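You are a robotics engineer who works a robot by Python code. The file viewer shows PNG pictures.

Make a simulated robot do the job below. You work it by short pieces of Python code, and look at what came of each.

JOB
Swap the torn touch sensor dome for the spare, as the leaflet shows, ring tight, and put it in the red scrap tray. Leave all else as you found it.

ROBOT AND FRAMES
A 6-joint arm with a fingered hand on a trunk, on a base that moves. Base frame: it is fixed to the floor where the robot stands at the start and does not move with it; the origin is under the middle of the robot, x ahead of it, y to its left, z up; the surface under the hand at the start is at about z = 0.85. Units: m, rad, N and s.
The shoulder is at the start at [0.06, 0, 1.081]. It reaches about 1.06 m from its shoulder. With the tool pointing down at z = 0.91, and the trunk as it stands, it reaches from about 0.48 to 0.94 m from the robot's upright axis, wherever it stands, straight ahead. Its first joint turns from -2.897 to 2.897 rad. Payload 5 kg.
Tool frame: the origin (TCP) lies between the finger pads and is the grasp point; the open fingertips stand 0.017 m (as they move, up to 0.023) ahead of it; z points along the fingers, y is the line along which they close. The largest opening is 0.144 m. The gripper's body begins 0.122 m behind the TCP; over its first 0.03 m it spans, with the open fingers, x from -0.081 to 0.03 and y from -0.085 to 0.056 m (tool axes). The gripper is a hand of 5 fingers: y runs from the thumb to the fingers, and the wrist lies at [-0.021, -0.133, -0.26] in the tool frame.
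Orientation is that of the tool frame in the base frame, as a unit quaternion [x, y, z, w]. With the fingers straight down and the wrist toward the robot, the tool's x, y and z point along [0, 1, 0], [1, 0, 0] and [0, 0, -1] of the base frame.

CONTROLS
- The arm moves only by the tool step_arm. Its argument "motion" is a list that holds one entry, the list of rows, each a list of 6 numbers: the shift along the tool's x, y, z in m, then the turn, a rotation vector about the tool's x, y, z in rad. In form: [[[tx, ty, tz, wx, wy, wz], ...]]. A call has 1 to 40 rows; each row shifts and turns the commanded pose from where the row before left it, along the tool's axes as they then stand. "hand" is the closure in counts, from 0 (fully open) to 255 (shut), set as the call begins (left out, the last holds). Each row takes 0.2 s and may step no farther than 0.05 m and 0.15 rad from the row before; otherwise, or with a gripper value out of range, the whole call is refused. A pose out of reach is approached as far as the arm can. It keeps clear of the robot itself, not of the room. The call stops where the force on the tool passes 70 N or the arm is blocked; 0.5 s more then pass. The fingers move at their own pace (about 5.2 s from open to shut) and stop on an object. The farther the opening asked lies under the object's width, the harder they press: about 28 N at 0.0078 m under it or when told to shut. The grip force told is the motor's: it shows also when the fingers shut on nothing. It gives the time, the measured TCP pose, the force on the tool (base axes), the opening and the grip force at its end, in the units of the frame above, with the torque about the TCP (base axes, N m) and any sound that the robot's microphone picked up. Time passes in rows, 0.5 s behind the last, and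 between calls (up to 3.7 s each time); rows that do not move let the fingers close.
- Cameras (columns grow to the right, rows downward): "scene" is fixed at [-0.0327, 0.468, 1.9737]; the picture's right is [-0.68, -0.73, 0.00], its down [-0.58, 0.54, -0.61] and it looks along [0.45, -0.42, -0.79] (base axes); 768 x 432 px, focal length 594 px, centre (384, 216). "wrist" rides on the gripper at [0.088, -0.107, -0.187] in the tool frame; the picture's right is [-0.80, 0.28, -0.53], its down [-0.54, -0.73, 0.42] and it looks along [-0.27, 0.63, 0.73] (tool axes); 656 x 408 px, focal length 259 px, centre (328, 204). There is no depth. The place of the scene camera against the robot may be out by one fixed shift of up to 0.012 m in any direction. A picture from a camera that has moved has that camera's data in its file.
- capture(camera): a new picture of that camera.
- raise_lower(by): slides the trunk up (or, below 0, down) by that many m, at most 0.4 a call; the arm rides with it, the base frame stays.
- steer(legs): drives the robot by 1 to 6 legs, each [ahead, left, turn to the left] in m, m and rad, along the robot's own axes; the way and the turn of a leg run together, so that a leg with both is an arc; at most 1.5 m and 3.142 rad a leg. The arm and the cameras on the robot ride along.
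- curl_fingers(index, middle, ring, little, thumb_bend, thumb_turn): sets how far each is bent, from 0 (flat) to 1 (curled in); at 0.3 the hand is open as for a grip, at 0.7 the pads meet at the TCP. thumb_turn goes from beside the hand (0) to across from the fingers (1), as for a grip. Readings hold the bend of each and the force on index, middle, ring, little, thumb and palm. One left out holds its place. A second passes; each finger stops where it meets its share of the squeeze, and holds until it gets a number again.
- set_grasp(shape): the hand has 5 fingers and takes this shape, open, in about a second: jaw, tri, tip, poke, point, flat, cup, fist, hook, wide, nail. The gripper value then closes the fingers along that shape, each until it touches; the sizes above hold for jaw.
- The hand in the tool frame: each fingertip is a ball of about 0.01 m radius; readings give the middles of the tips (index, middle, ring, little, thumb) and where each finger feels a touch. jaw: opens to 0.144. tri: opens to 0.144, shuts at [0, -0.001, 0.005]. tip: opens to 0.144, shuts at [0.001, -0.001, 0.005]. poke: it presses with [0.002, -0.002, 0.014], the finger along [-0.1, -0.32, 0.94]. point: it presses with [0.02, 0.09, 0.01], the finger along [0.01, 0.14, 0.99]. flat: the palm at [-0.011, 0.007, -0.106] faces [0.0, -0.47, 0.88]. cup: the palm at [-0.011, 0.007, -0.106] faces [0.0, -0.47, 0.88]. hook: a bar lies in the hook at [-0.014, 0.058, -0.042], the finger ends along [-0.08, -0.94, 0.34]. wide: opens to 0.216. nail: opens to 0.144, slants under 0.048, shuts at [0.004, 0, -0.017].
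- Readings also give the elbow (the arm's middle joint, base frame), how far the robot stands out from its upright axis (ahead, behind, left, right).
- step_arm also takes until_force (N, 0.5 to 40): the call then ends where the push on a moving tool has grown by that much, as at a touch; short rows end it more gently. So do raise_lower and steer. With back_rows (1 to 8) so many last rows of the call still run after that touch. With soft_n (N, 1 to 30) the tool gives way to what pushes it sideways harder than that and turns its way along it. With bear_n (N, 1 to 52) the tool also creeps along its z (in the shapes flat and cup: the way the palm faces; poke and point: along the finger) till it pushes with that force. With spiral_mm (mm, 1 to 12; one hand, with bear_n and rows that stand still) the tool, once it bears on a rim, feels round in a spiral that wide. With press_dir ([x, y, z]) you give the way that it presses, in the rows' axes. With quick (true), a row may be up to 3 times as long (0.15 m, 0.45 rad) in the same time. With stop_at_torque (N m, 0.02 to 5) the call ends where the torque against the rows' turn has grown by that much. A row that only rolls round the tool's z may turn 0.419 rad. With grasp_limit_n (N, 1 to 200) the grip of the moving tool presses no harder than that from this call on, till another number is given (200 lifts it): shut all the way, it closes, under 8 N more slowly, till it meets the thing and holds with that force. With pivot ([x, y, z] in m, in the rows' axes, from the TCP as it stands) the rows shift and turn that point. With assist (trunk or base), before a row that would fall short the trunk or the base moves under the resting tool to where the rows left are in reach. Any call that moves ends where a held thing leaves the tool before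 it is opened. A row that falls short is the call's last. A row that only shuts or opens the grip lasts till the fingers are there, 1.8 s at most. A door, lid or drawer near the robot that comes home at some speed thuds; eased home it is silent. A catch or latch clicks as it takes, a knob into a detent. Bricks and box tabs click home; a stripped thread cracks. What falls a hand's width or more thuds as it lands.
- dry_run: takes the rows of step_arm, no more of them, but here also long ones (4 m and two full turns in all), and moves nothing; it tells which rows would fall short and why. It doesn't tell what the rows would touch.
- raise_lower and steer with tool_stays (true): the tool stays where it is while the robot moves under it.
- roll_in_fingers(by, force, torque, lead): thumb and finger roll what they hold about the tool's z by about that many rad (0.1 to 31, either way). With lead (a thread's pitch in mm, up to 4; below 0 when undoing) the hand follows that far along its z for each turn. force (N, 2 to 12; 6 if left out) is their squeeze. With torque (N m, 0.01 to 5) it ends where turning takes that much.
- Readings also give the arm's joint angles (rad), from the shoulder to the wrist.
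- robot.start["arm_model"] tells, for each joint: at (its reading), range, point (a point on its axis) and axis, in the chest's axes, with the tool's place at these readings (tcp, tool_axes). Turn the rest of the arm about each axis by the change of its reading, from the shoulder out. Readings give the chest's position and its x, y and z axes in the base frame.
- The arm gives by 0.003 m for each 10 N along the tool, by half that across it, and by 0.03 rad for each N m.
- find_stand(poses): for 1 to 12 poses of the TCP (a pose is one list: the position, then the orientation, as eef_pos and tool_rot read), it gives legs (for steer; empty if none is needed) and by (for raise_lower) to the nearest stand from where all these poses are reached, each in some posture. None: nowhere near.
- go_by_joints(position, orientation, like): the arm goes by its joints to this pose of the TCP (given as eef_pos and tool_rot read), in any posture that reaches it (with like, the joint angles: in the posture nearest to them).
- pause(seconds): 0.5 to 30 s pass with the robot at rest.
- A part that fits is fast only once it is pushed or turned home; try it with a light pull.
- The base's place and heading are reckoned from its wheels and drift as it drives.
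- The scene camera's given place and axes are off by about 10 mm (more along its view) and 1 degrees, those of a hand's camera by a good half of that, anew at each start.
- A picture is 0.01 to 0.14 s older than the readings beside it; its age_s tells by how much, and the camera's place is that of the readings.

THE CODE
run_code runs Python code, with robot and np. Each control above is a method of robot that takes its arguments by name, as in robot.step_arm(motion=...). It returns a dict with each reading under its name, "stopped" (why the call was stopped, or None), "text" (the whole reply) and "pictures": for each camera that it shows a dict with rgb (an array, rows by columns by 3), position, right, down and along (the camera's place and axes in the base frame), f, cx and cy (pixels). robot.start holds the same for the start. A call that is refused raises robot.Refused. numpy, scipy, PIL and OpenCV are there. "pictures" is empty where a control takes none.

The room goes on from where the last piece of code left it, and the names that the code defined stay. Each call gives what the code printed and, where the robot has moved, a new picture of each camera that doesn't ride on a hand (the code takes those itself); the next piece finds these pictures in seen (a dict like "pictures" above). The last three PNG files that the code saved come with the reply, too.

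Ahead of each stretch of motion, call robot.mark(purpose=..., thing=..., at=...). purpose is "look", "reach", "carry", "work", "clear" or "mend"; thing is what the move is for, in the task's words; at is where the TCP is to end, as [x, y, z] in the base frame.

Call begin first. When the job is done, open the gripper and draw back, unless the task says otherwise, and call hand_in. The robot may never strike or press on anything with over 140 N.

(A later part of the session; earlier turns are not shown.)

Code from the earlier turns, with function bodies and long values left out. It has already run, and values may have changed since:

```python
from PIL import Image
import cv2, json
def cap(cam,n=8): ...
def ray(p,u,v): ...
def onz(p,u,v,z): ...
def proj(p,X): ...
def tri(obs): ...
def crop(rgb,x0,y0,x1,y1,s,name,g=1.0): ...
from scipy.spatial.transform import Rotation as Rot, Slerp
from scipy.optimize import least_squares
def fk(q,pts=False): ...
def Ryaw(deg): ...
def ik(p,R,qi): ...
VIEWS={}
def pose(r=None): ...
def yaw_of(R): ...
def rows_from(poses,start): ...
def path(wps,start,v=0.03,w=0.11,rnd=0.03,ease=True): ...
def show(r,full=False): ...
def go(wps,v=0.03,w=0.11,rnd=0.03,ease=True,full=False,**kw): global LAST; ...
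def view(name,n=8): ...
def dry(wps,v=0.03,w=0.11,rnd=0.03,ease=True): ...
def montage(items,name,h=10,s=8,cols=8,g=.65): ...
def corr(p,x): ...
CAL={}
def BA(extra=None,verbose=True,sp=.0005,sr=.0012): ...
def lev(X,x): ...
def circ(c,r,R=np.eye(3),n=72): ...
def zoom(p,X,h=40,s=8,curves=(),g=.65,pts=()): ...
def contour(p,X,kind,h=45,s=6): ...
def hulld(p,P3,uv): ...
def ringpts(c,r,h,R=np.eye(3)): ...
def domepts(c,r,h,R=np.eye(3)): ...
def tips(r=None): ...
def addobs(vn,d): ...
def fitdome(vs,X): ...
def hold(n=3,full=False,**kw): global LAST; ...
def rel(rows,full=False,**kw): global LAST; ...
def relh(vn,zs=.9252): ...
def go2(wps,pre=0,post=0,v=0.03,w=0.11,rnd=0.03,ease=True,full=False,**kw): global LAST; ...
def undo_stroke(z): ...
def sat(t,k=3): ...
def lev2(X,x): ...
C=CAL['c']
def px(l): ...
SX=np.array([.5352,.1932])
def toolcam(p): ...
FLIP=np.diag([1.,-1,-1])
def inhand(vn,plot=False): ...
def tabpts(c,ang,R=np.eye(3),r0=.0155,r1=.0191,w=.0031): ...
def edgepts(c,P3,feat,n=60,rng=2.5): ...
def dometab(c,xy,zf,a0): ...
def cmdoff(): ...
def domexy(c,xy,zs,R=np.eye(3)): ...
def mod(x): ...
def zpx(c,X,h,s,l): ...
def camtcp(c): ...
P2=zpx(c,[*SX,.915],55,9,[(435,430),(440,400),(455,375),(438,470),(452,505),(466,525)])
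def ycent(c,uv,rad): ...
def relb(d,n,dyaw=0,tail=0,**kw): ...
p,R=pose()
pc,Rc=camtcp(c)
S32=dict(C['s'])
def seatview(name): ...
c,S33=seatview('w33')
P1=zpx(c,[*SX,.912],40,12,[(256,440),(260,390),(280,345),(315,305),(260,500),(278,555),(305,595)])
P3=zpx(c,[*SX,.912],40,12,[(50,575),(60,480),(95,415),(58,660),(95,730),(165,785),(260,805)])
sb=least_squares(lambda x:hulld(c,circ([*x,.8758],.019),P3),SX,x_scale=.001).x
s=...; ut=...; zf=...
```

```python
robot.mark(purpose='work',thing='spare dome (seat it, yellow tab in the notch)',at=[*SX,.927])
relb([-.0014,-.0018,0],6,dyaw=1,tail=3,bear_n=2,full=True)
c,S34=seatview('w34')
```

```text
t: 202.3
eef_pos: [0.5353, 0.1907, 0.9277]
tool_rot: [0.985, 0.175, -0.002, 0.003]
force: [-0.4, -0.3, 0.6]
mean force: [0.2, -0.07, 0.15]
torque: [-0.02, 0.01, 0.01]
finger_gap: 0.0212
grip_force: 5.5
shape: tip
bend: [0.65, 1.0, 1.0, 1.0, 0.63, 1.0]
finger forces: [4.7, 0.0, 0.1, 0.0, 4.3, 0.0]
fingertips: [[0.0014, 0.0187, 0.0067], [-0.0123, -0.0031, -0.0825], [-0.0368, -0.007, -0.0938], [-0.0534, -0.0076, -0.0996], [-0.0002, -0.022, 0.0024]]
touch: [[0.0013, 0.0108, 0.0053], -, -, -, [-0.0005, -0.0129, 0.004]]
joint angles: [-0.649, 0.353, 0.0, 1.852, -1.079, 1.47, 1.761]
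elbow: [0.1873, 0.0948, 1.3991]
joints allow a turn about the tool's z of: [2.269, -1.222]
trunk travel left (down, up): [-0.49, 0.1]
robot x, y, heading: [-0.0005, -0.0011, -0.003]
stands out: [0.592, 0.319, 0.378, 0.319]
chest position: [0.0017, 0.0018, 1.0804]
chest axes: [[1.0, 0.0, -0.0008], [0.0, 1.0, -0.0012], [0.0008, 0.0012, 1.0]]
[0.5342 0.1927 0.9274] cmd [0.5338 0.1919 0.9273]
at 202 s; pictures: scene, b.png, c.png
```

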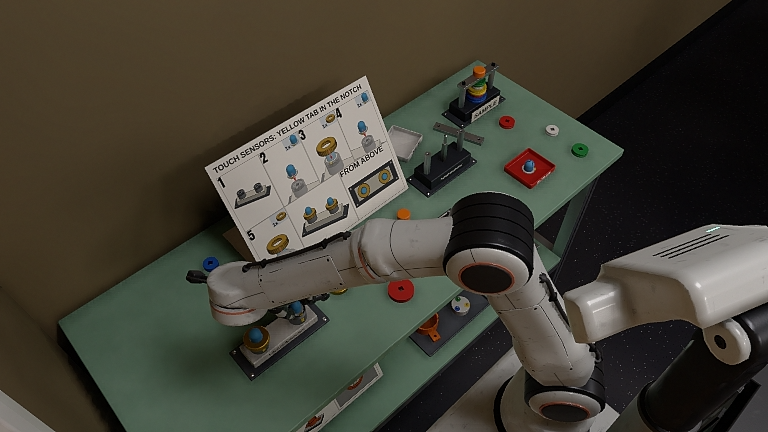

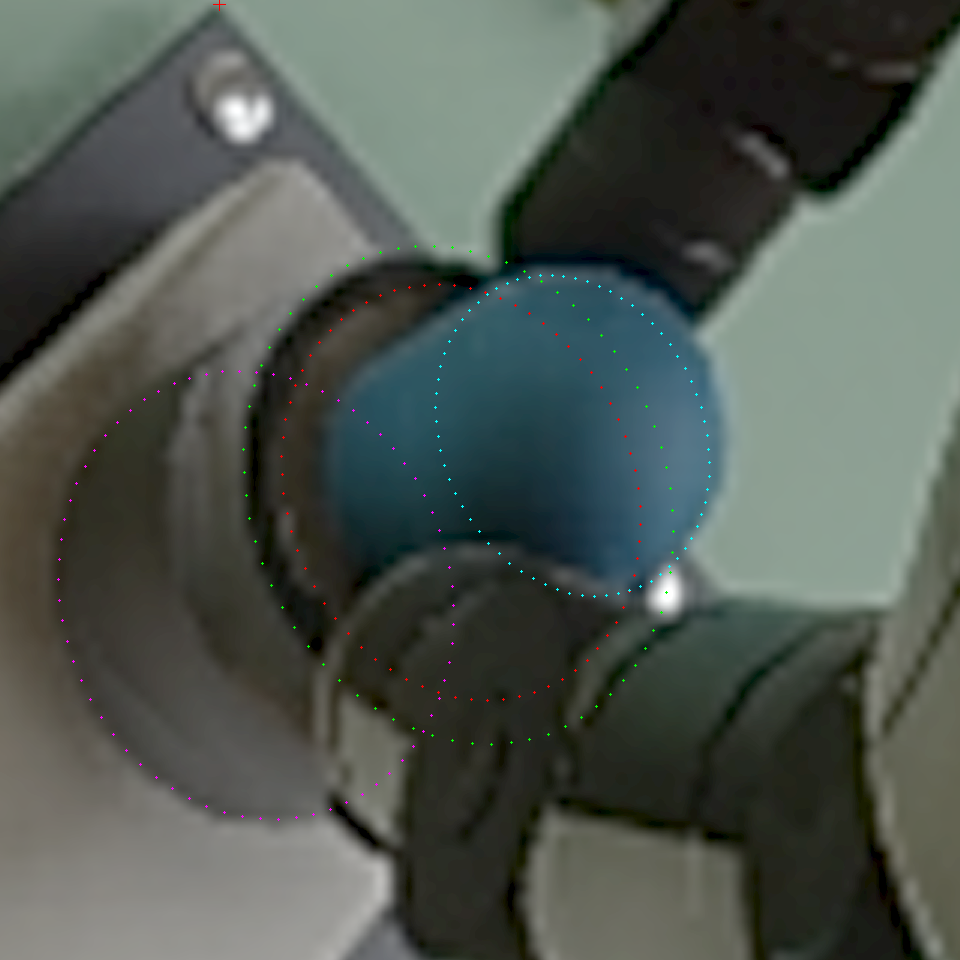

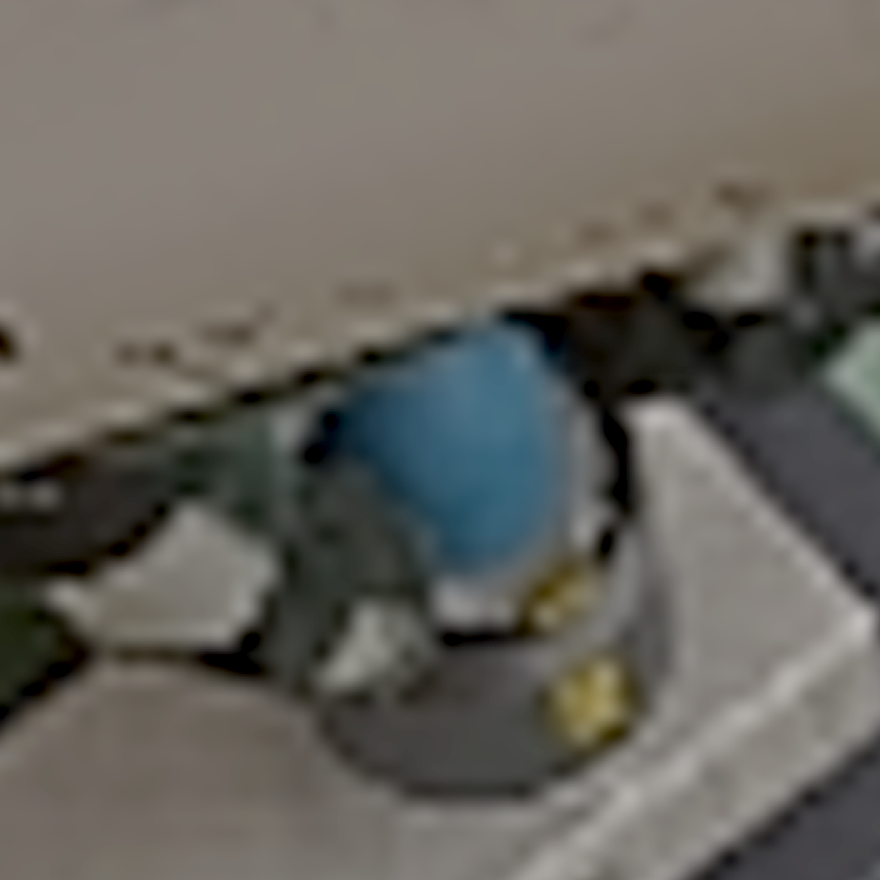

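```python
hold(5,True,bear_n=3)
c,S35=seatview('w35')
```

```text
t: 203.5
eef_pos: [0.5338, 0.1924, 0.9264]
tool_rot: [0.985, 0.175, -0.002, 0.003]
force: [-0.8, -1.3, 3.2]
mean force: [-0.2, -0.47, 2.18]
torque: [-0.03, -0.04, -0.01]
finger_gap: 0.0212
grip_force: 6.3
shape: tip
bend: [0.65, 1.0, 1.0, 1.0, 0.63, 1.0]
finger forces: [5.0, 0.0, 0.1, 0.0, 4.8, 0.0]
fingertips: [[0.0014, 0.0187, 0.0067], [-0.0123, -0.0031, -0.0825], [-0.0368, -0.007, -0.0938], [-0.0534, -0.0076, -0.0996], [-0.0002, -0.022, 0.0024]]
touch: [[0.0005, 0.0096, 0.0062], -, -, -, [0.0002, -0.0127, 0.0044]]
joint angles: [-0.649, 0.354, 0.0, 1.854, -1.079, 1.466, 1.765]
elbow: [0.1883, 0.0951, 1.3998]
joints allow a turn about the tool's z of: [2.269, -1.222]
trunk travel left (down, up): [-0.49, 0.1]
robot x, y, heading: [-0.0005, -0.0011, -0.003]
stands out: [0.592, 0.319, 0.378, 0.319]
chest position: [0.0015, 0.0018, 1.0804]
chest axes: [[1.0, 0.0, -0.0007], [0.0, 1.0, -0.0011], [0.0007, 0.0011, 1.0]]
[0.5338 0.1924 0.9256] cmd [0.5338 0.1919 0.925 ]
at 204 s; pictures: scene, b.png, c.png
```

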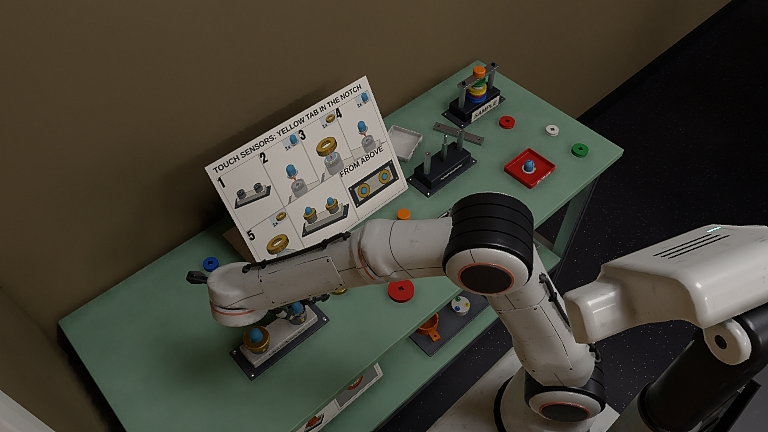

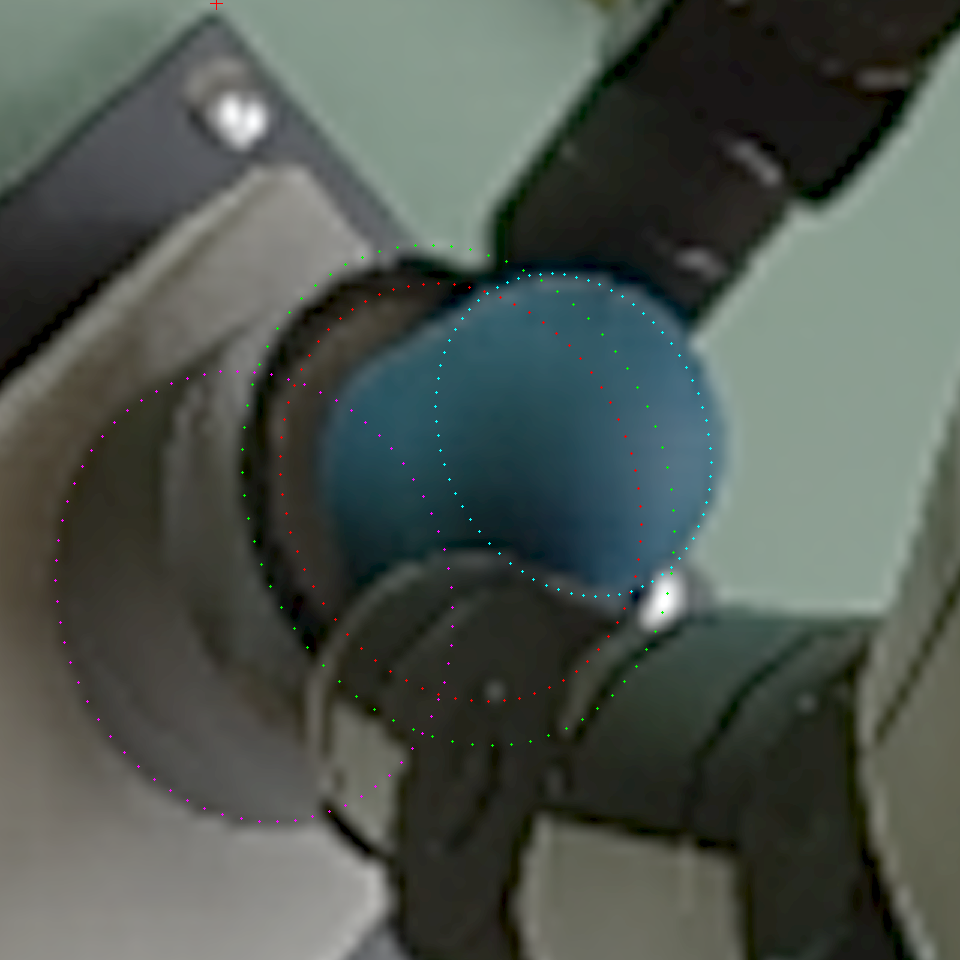

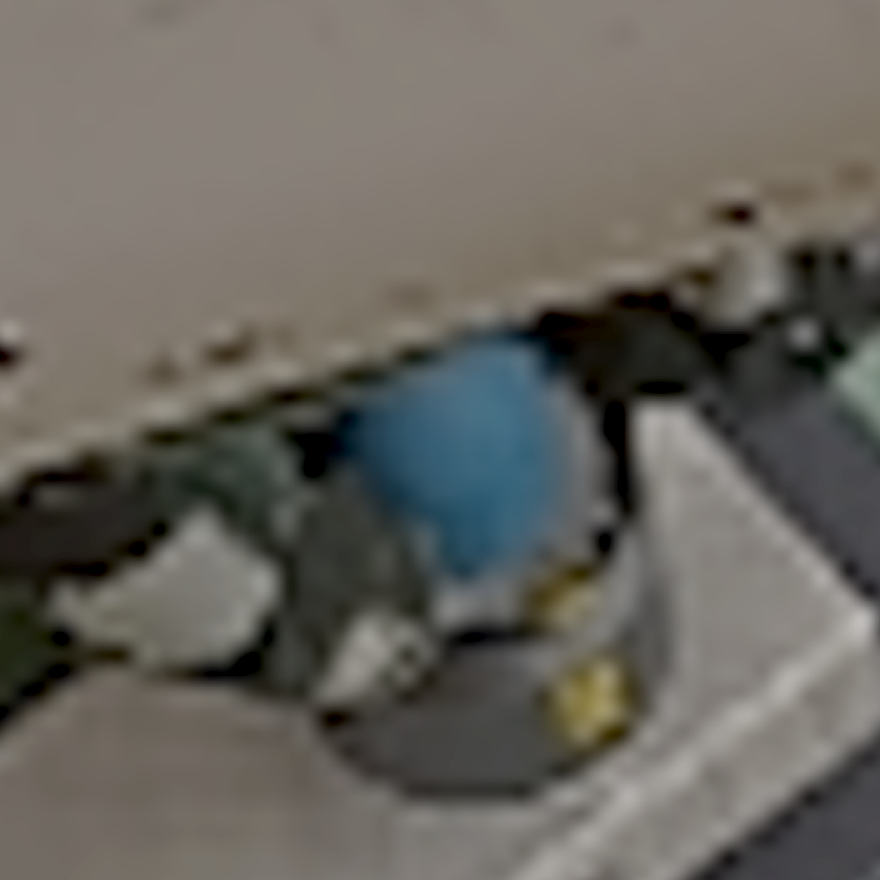

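```python
robot.mark(purpose='clear',thing='spare dome',at=[*SX,.965])
hold(1,hand=146)
c,S36=seatview('w36')
dometab(c,SX,.91,180)
# ring on the table, from earlier pictures
vs=['w16','w17','w21'];cc={v:corr(VIEWS[v],CAL['w']) for v in vs}
cr={v:contour(cc[v],np.array([.548,.075,.86]),'brass',35) for v in vs}
s=least_squares(lambda x:np.concatenate([hulld(cc[v],ringpts([x[0],x[1],.8515+x[2]],x[3],x[2]),cr[v]) for v in vs]),[.548,.075,.011,.025],loss='cauchy',f_scale=.4,x_scale=.001);print('ring on table',s.x);RT2=s.x
def hole(c,X,h=22):
    t=zoom(c,X,h,6,g=1.).astype(float);r,g,b=t[...,0],t[...,1],t[...,2]
    m=((r-b)<22).astype(np.uint8);n,lab=cv2.connectedComponents(m);m=(lab==lab[h*6,h*6]).astype(np.uint8)
    cs,_=cv2.findContours(m,cv2.RETR_EXTERNAL,cv2.CHAIN_APPROX_NONE);return (max(cs,key=cv2.contourArea)[::4,0]+.5)/6+proj(c,X)-h
for v in ('w16','w17'):
    H=hole(cc[v],np.array([*RT2[:2],.864]))
    xy_=least_squares(lambda x:hulld(cc[v],ringpts([*x,.8515+RT2[2]],RT2[3],RT2[2]),cr[v]),RT2[:2],loss='cauchy',f_scale=.4,x_scale=.001).x
    s=least_squares(lambda x:hulld(cc[v],circ([*xy_,x[0]],x[1]),H),[.864,.013],x_scale=.001);print(v,xy_,'hole z,r',s.x,np.std(s.fun))
```

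```text
t 205.4 pos [0.5332 0.192  0.9249] yaw -69.9 z [-0.0029 -0.0066 -1.    ] F [0.6, -0.4, 0.2] T [-0.02, -0.02, -0.02] gap 0.0616 grip 0.1 ff [0.0, 0.1, 0.0, 0.0, 0.0, 0.1] stop None
    mean force [0.07, -0.26, 0.85]
    joints allow a turn about the tool's z of [2.269, -1.222]
[0.5354 0.1934 0.9256] cmd [0.5336 0.1915 0.9251]
centre [0.5366 0.1944 0.0117] tab ang 184.0 r 0.0173
ring on table [0.5499 0.0747 0.0112 0.0249]
w16 [0.5498 0.0744] hole z,r [0.8632 0.0123] 0.2901112103572118
w17 [0.5499 0.0764] hole z,r [0.8633 0.0122] 0.30063676656368143
at 205 s; pictures: scene, b.png, c.png
```

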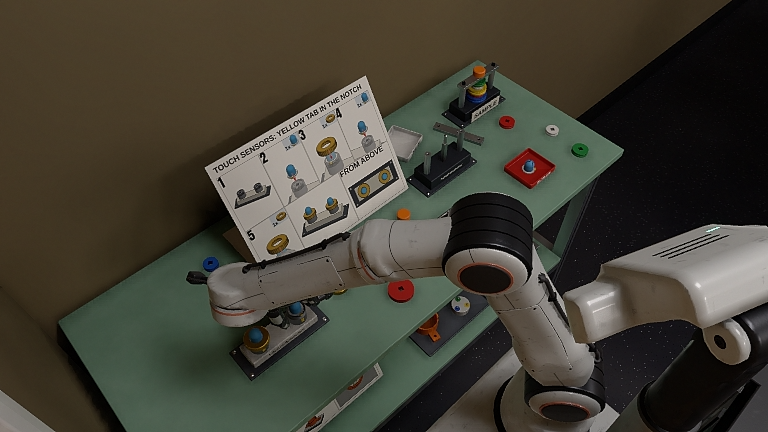

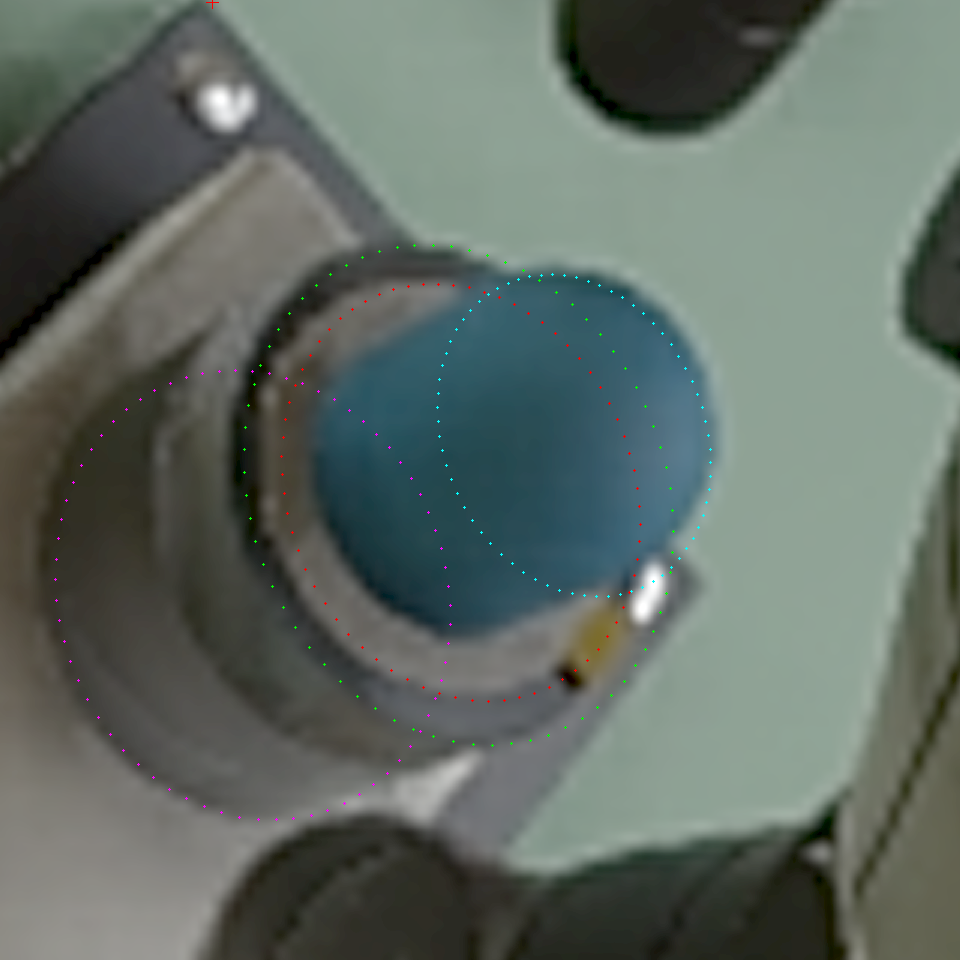

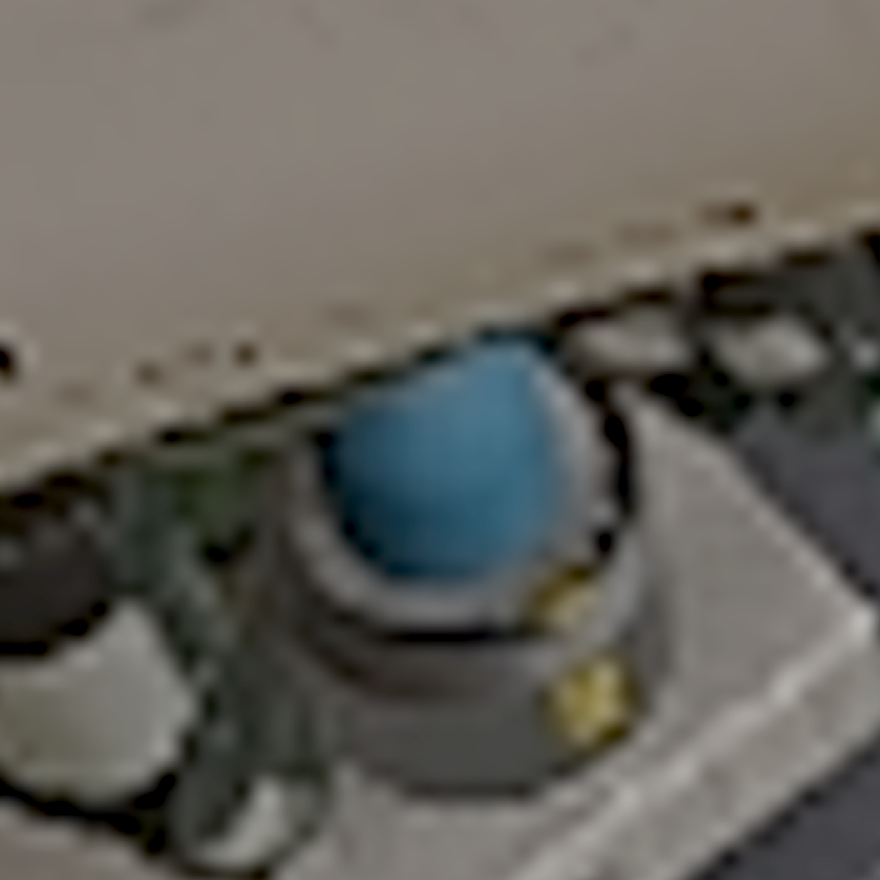

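```python
RP=np.array([.5497,.0748])
robot.mark(purpose='reach',thing='ring',at=[*RP,.868])
p,R=pose();o=cmdoff()
wps=[([p[0],p[1],.966],-68),([.543,.125,.966],-40),(np.array([*RP,.925])-o,-18),(np.array([*RP,.879])-o,-15)]
d=dry(wps,v=.022,rnd=.016)
if 'every row' in d['text']:
    go2(wps,v=.022,rnd=.016)
    c=corr(view('w37'),CAL['w']);c17=corr(VIEWS['w17'],CAL['w'])
    dometab(c,SX,.91,180)
    Image.fromarray(np.hstack([zoom(k,[*SX,.905],52,7) for k in (c17,c)])).save('a.png')
    cr_=contour(c,np.array([*RP,.86]),'brass',35)
    xy_=least_squares(lambda x:hulld(c,ringpts([*x,.8515+RT2[2]],RT2[3],RT2[2]),cr_),RP,loss='cauchy',f_scale=.4,x_scale=.001).x
    print('ring',xy_,'tcp cam',camtcp(c)[0],'cmd',pose()[0]+cmdoff())
    Image.fromarray(zoom(c,[*RP,.863],60,7,[circ([*xy_,.863],.025)],pts=tips())).save('b.png')
```

```text
14 every row is in reach
fingertips at the last pose, as now bent (base frame): [[0.589, 0.065, 0.872], [0.542, 0.065, 0.945], [0.531, 0.044, 0.957], [0.526, 0.028, 0.967], [0.509, 0.086, 0.874]]
t 208.7 pos [0.5478 0.076  0.877 ] yaw -14.9 z [-0.0061  0.0079 -1.    ] F [-0.2, -1.0, -0.7] T [0.03, -0.03, -0.01] gap 0.0616 grip 0.0 ff [0.0, 0.1, 0.0, 0.0, 0.1, 0.0] stop None
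    joints allow a turn about the tool's z of [3.316, -0.175]
centre [0.5352 0.1933 0.0117] tab ang 183.0 r 0.0177
ring [0.5498 0.075 ] tcp cam [0.5485 0.0751 0.8776] cmd [0.5499 0.0753 0.8781]
at 209 s; pictures: scene, a.png, b.png
```

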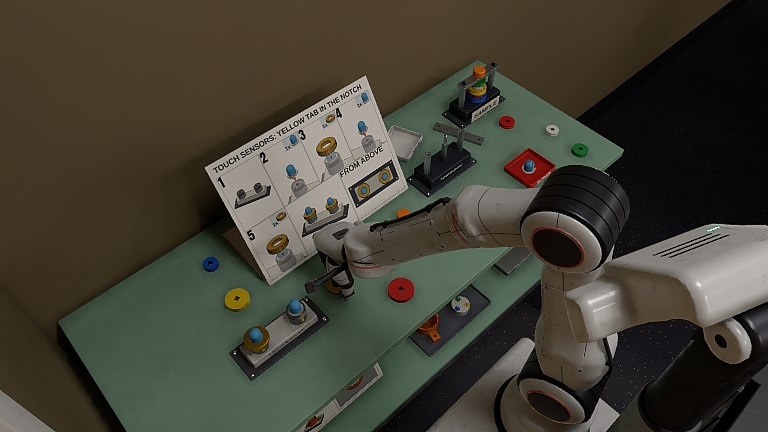

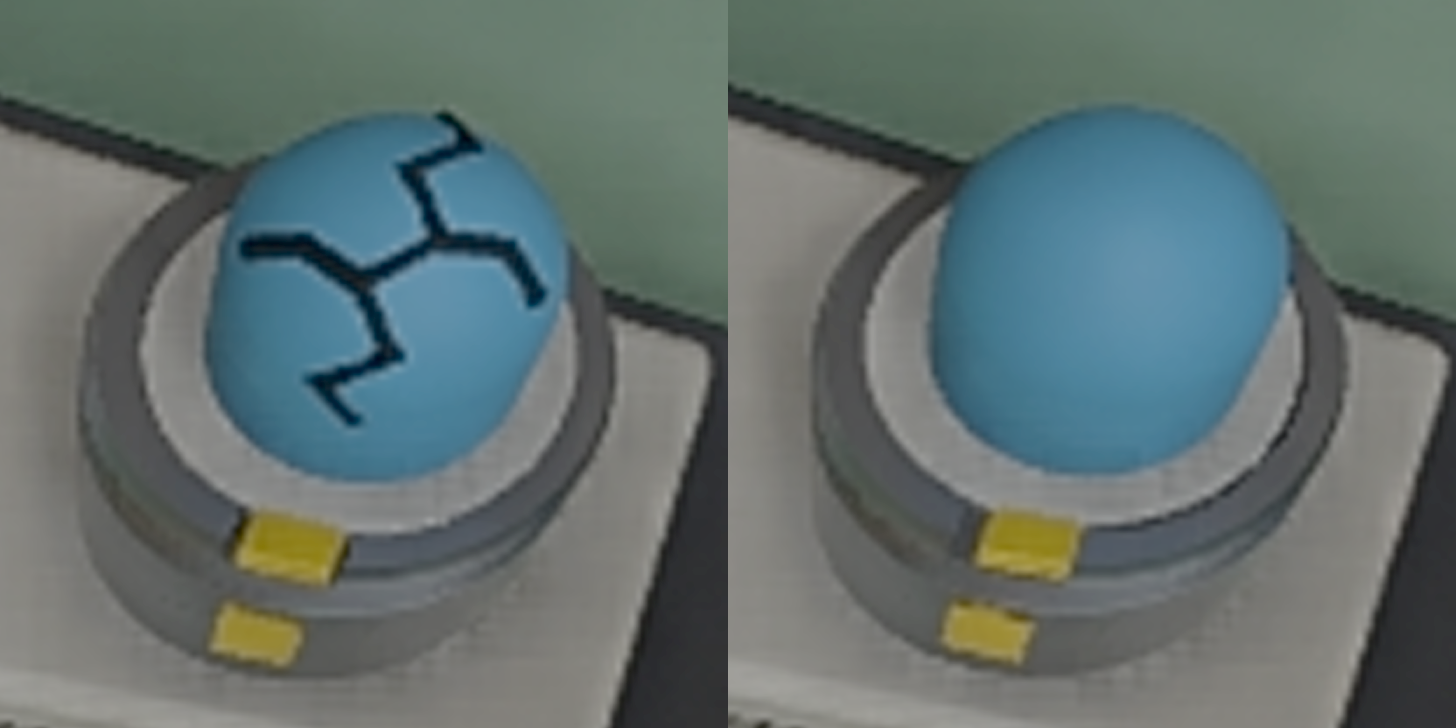

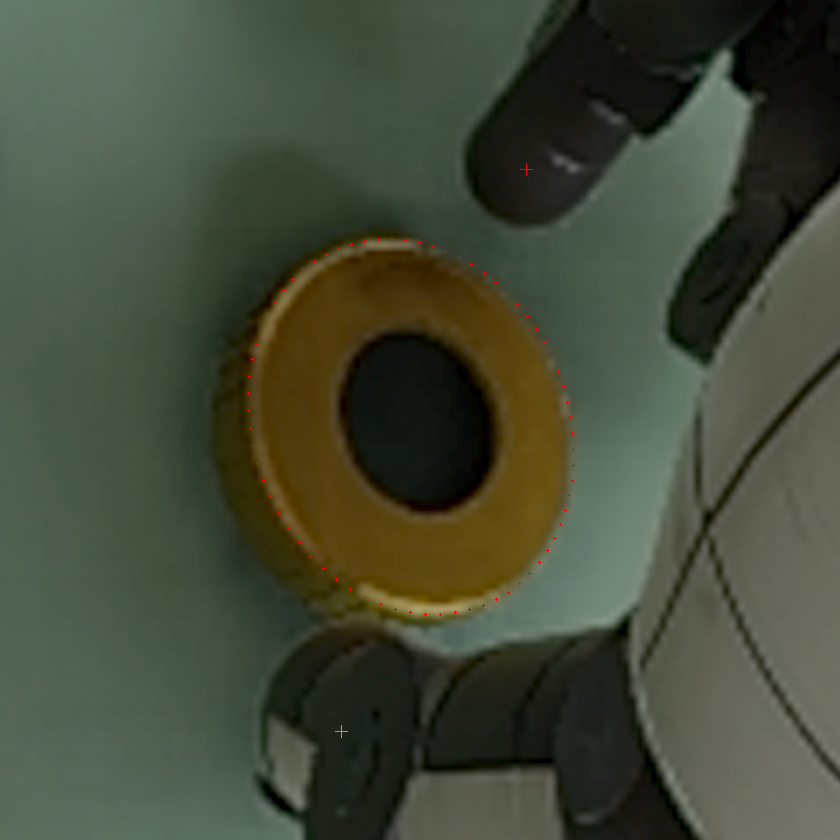

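```python
def tiltfit(c,zf=.91):
    im=c['rgb'].astype(float);bl=im[...,2]-im[...,0]
    def mod(x):
        Rr=Rot.from_rotvec([x[2]*50,x[3]*50,0]).as_matrix();return domepts(np.array([x[0],x[1],zf])+Rr[:,2]*.0158,x[4],.0158,Rr)
    x=np.array([*SX,0,0,.0118])
    for it in range(3):
        E=edgepts(c,mod(x),bl,n=90);x=least_squares(lambda x:hulld(c,mod(x),E),x,loss='cauchy',f_scale=.3,x_scale=.001).x
    print(x[:2],'tilt',np.degrees(x[2:4]*50),x[4]);return np.degrees(x[2:4]*50)
t17=tiltfit(c17);tiltfit(corr(VIEWS['w14'],CAL['w']));t37=tiltfit(c)
if np.linalg.norm(t37-t17)<1.5:
    p,R=pose()
    rel([[*(R.T@np.array(d)),0,0,0] for d in ([.0002,-.0002,-.004],[0,-.0001,-.004],[0,0,-.0018])])
    print('cmd',pose()[0]+cmdoff())
    hold(4,True,hand=185,grasp_limit_n=8)
    c=corr(view('w38'),CAL['w'])
    Image.fromarray(zoom(c,[*RP,.863],60,7,[circ([*xy_,.863],.025)],pts=tips())).save('b.png')
```

```text
[0.5348 0.1929] tilt [ 0.0094 -1.5892] 0.011628293810687557
[0.5354 0.1932] tilt [ 0.2336 -1.2439] 0.011728473239008734
[0.5352 0.1933] tilt [ 0.0178 -0.406 ] 0.01171176968918659
t 209.5 pos [0.5497 0.0749 0.8683] yaw -14.8 z [-0.0017  0.0088 -1.    ] F [0.5, -0.2, 1.1] T [-0.02, 0.0, 0.01] gap 0.0616 grip 0.0 ff [1.0, 0.0, 0.0, 0.0, 0.0, 0.0] stop None
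    touch [[0.0041, 0.044, 0.0181], None, None, None, None]
    joints allow a turn about the tool's z of [3.316, -0.175]
cmd [0.5504 0.0751 0.8683]
t: 211.1
eef_pos: [0.5495, 0.0749, 0.8684]
tool_rot: [0.792, 0.61, 0.002, -0.004]
force: [0.1, 0.1, 0.6]
mean force: [0.11, 0.12, 0.39]
torque: [0.01, 0.02, -0.03]
finger_gap: 0.0458
grip_force: 7.9
shape: tip
bend: [0.57, 1.0, 1.0, 1.0, 0.58, 1.0]
finger forces: [7.3, 0.0, 0.0, 0.1, 7.4, 0.0]
fingertips: [[-0.0002, 0.0326, 0.0054], [-0.0128, -0.0051, -0.0816], [-0.0345, -0.0087, -0.0904], [-0.0521, -0.0093, -0.099], [-0.0007, -0.032, 0.0037]]
touch: [[-0.0001, 0.0252, 0.0047], -, -, -, [0.0002, -0.0227, 0.0055]]
joint angles: [-0.234, 0.12, 0.0, 2.354, -1.381, 0.337, 1.611]
elbow: [0.1381, 0.0174, 1.4283]
joints allow a turn about the tool's z of: [3.316, -0.175]
trunk travel left (down, up): [-0.49, 0.1]
robot x, y, heading: [-0.0005, -0.0011, -0.003]
stands out: [0.62, 0.319, 0.319, 0.319]
chest position: [0.0015, 0.0013, 1.0804]
chest axes: [[1.0, 0.0, -0.0007], [0.0, 1.0, -0.0006], [0.0007, 0.0006, 1.0]]
at 211 s; pictures: scene, b.png
```

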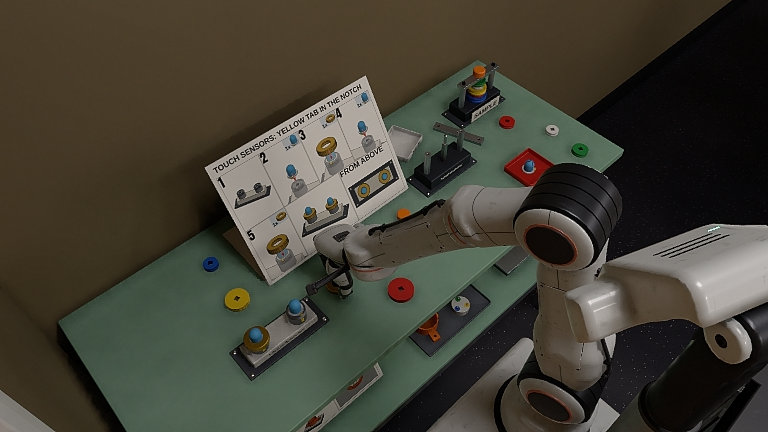

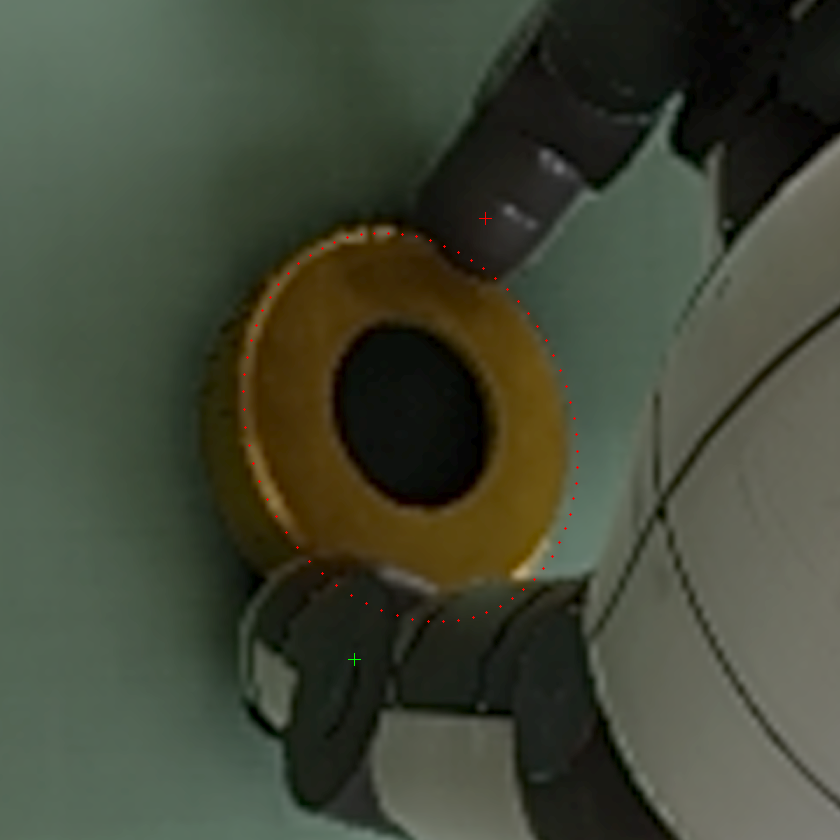

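```python
def ringinhand(vn,x0=(0.001,0.001),z=.0055,tilt=True):
    t=toolcam(VIEWS[vn]);X=np.array([*x0,z]);cr_=contour(t,X+[0,0,.005],'brass',40);H=hole(t,X)
    def f(x):
        Rr=Rot.from_rotvec([x[3]*50,x[4]*50,0]).as_matrix()@FLIP
        return np.r_[hulld(t,ringpts(x[:3]-Rr[:,2]*.0005,RT2[3],RT2[2],Rr),cr_),hulld(t,circ(x[:3],.0123,Rr),H),(x[2]-z)/.0005]
    s=least_squares(f,[*X,0,0],loss='cauchy',f_scale=.4,x_scale=.001);print(vn,'ring top in tool',s.x[:3],'tilt',np.degrees(s.x[3:]*50));return s.x
x=ringinhand('w38')
robot.mark(purpose='carry',thing='ring onto the sensor, over the spare dome',at=[*SX,.9235])
p,R=pose();o=cmdoff();T=np.array([*SX,0])-Ryaw(-15)@np.array([x[0],x[1],0])-o
wps=[([p[0],p[1],.925],-15),([.545,.12,.972],-15),(T+[0,0,.972],-15),(T+[0,0,.951],-15)]
d=dry(wps,v=.016,rnd=.012)
if 'every row' in d['text']:
    go2(wps,v=.016,rnd=.012)
    c=corr(view('w39'),CAL['w']);print('tcp cam',camtcp(c)[0],'cmd',pose()[0]+cmdoff())
    x=ringinhand('w39')
    Image.fromarray(zoom(c,[*SX,.92],55,9,[circ([*SX,.8758],.019),circ([*SX,camtcp(c)[0][2]-.0055],.0123)],pts=[CAL['X']['plB'],CAL['X']['plA']])).save('b.png')
    crop(c['rgb'],0,0,656,408,2,'a.png',.7)
```

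```text
w38 ring top in tool [0.     0.001  0.0054] tilt [-1.1162  0.4208]
16 every row is in reach
fingertips at the last pose, as now bent (base frame): [[0.565, 0.185, 0.945], [0.527, 0.183, 1.032], [0.518, 0.162, 1.041], [0.512, 0.146, 1.049], [0.504, 0.202, 0.946]]
t 214.7 pos [0.5331 0.1934 0.9501] yaw -15.3 z [-0.0036 -0.0052 -1.    ] F [0.0, -0.1, 0.0] T [-0.01, -0.01, 0.01] gap 0.0458 grip 8.1 ff [6.9, 0.1, 0.1, 0.0, 6.6, 0.0] stop None
    touch [[-0.001, 0.0252, 0.006], None, None, None, [-0.0012, -0.0229, 0.0048]]
    joints allow a turn about the tool's z of [3.142, -0.349]
tcp cam [0.5346 0.1928 0.9503] cmd [0.5343 0.1934 0.9501]
w39 ring top in tool [-0.0015  0.0012  0.0077] tilt [-1.5386 -0.9396]
at 215 s; pictures: scene, b.png, a.png
```

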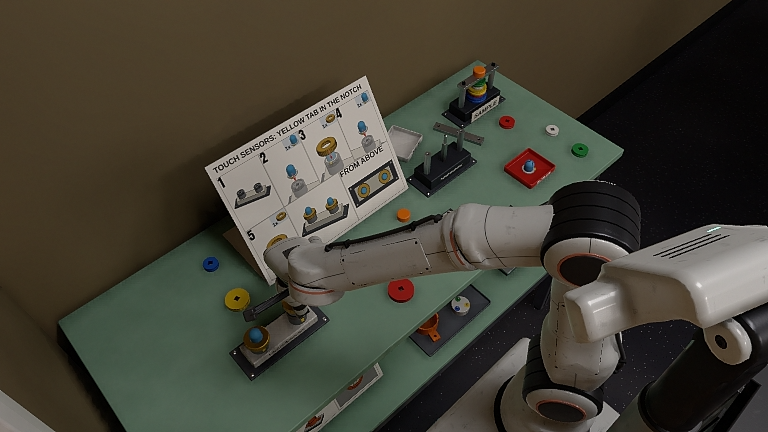

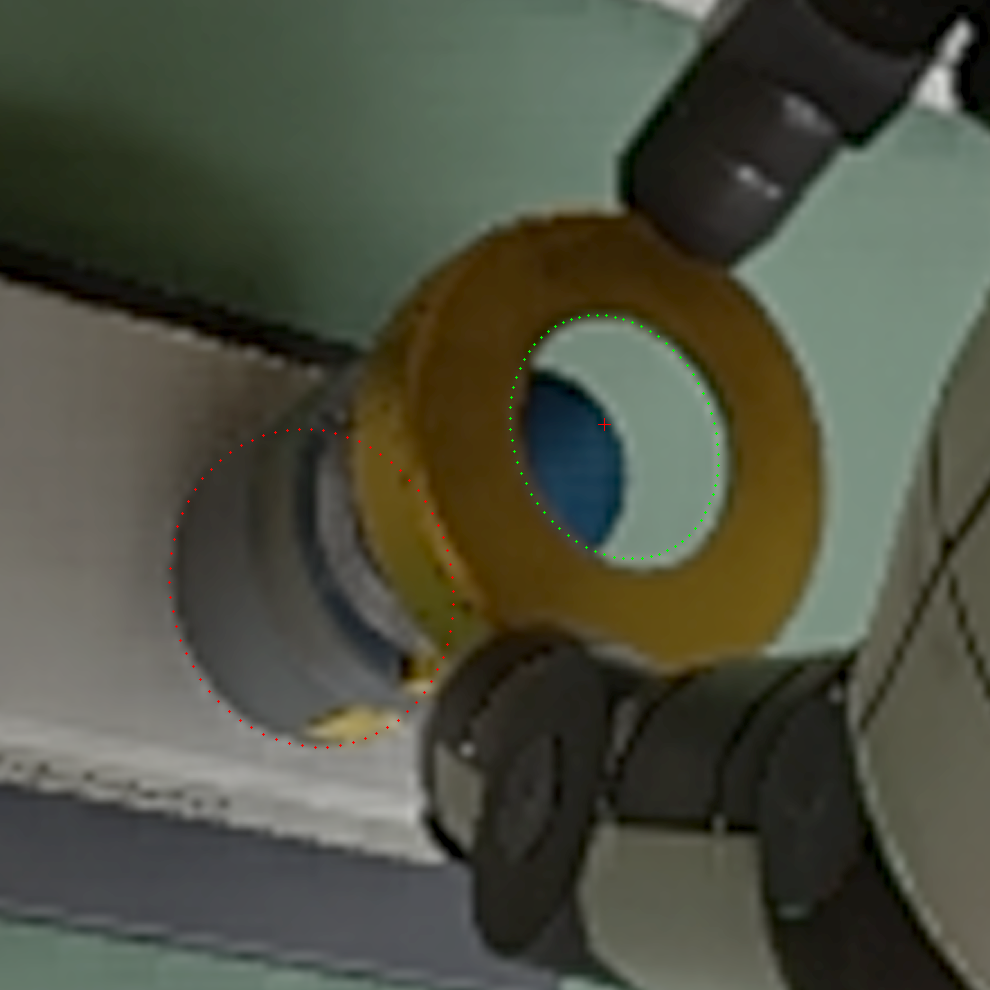

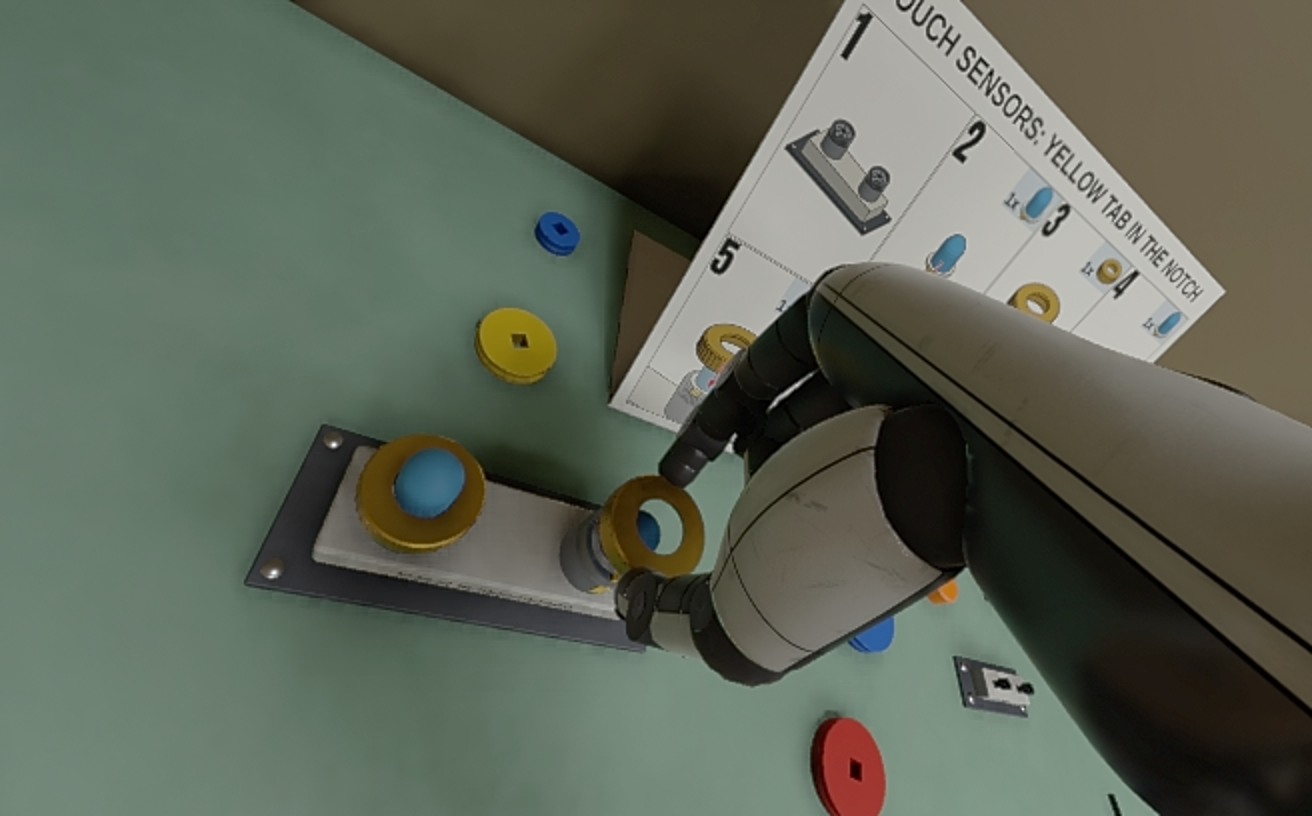

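```python
def ringxy(c,ztop):
    cr_=contour(c,np.array([*SX,ztop-.005]),'brass',40)
    return least_squares(lambda x:hulld(c,ringpts([*x,ztop-.0005],RT2[3],RT2[2]),cr_),SX,loss='cauchy',f_scale=.4,x_scale=.001).x
zt=camtcp(c)[0][2]-.0055
HP=zpx(c,[*SX,.92],55,9,[(532,362),(560,327),(605,317),(660,335),(705,385),(730,470),(712,535),(680,563),(640,571),(600,558)])
hx=least_squares(lambda x:hulld(c,circ([*x[:2],zt-.0005],x[2]),HP),[*SX,.0125],x_scale=.001).x
P3=zpx(c,[*SX,.92],55,9,[(174,570),(183,510),(205,470),(185,640),(220,700),(270,735),(320,745)])
sb=least_squares(lambda x:hulld(c,circ([*x,.8758],.019),P3),SX,x_scale=.001).x
rx=ringxy(c,zt);print('ring',rx,'hole',hx,'socket',sb)
dxy=sb-(rx+hx[:2])/2;print(dxy)
p,R=pose()
rel([[*(R.T@np.array(d)),0,0,0] for d in ([*dxy*.6,-.003],[*dxy*.4,-.004],[0,0,-.003],[0,0,-.0015])])
c=corr(view('w40'),CAL['w']);pc=camtcp(c)[0];print('tcp cam',pc,'cmd',pose()[0]+cmdoff(),'ring',ringxy(c,pc[2]-.0055))
Image.fromarray(zoom(c,[*SX,.92],55,9,[circ([*SX,.8758],.019),circ([*SX,pc[2]-.006],.0125),domepts([*SX,.9258],.012,0)[::3]])).save('b.png')
```

```text
ring [0.5346 0.1922] hole [0.535  0.1918 0.0128] socket [0.5356 0.1931]
[0.0008 0.0011]
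t 215.6 pos [0.5349 0.1956 0.9394] yaw -15.4 z [-0.0036 -0.0052 -1.    ] F [0.1, 0.6, -0.5] T [0.02, 0.04, 0.01] gap 0.0428 grip 8.2 ff [6.7, 0.1, 0.0, 0.0, 6.5, 0.0] stop None
    touch [[0.0001, 0.0246, 0.0056], None, None, None, [0.0005, -0.0234, 0.006]]
    joints allow a turn about the tool's z of [3.142, -0.349]
tcp cam [0.5347 0.1947 0.9391] cmd [0.5354 0.1944 0.9387] ring [0.5348 0.1954]
at 216 s; pictures: scene, b.png
```

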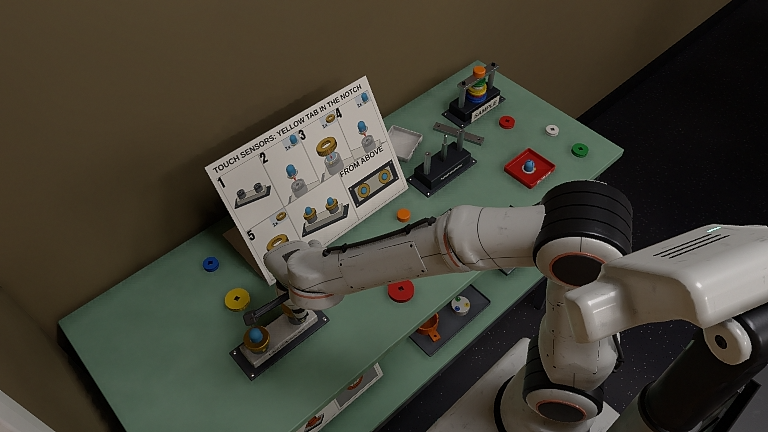

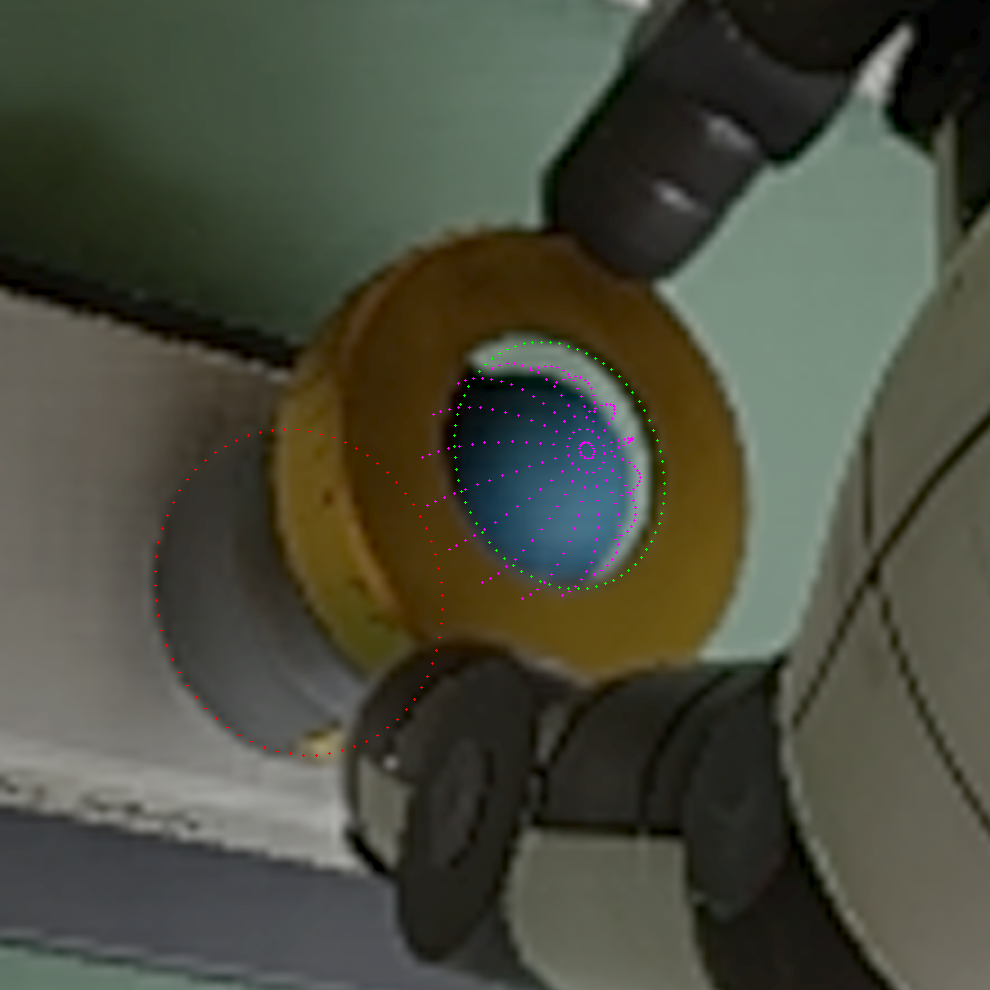

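```python
p,R=pose()
rel([[*(R.T@np.array(d)),0,0,0] for d in ([-.0002,-.0006,-.001],[-.0001,-.0003,-.0015],[0,0,-.002],[0,0,-.002],[0,0,-.002])],until_force=2.5)
c=corr(view('w41'),CAL['w']);pc=camtcp(c)[0];print('tcp cam',pc,'cmd',pose()[0]+cmdoff(),'ring',ringxy(c,pc[2]-.0055))
Image.fromarray(zoom(c,[*SX,.92],55,9,[circ([*SX,.8758],.019),circ([*SX,pc[2]-.006],.0128),domepts([*SX,.9258],.012,0)[::3]])).save('b.png')
```

```text
t 216.9 pos [0.5341 0.1947 0.9298] yaw -15.4 z [-0.0036 -0.0052 -1.    ] F [0.4, 0.6, 0.2] T [0.01, 0.0, -0.02] gap 0.0423 grip 8.1 ff [6.8, 0.1, 0.0, 0.1, 6.5, 0.1] stop None
    touch [[0.0002, 0.0245, 0.0058], None, None, None, [0.0, -0.0236, 0.0063]]
    joints allow a turn about the tool's z of [3.142, -0.349]
tcp cam [0.5353 0.1944 0.9303] cmd [0.535  0.1936 0.9299] ring [0.5355 0.1955]
at 217 s; pictures: scene, b.png
```

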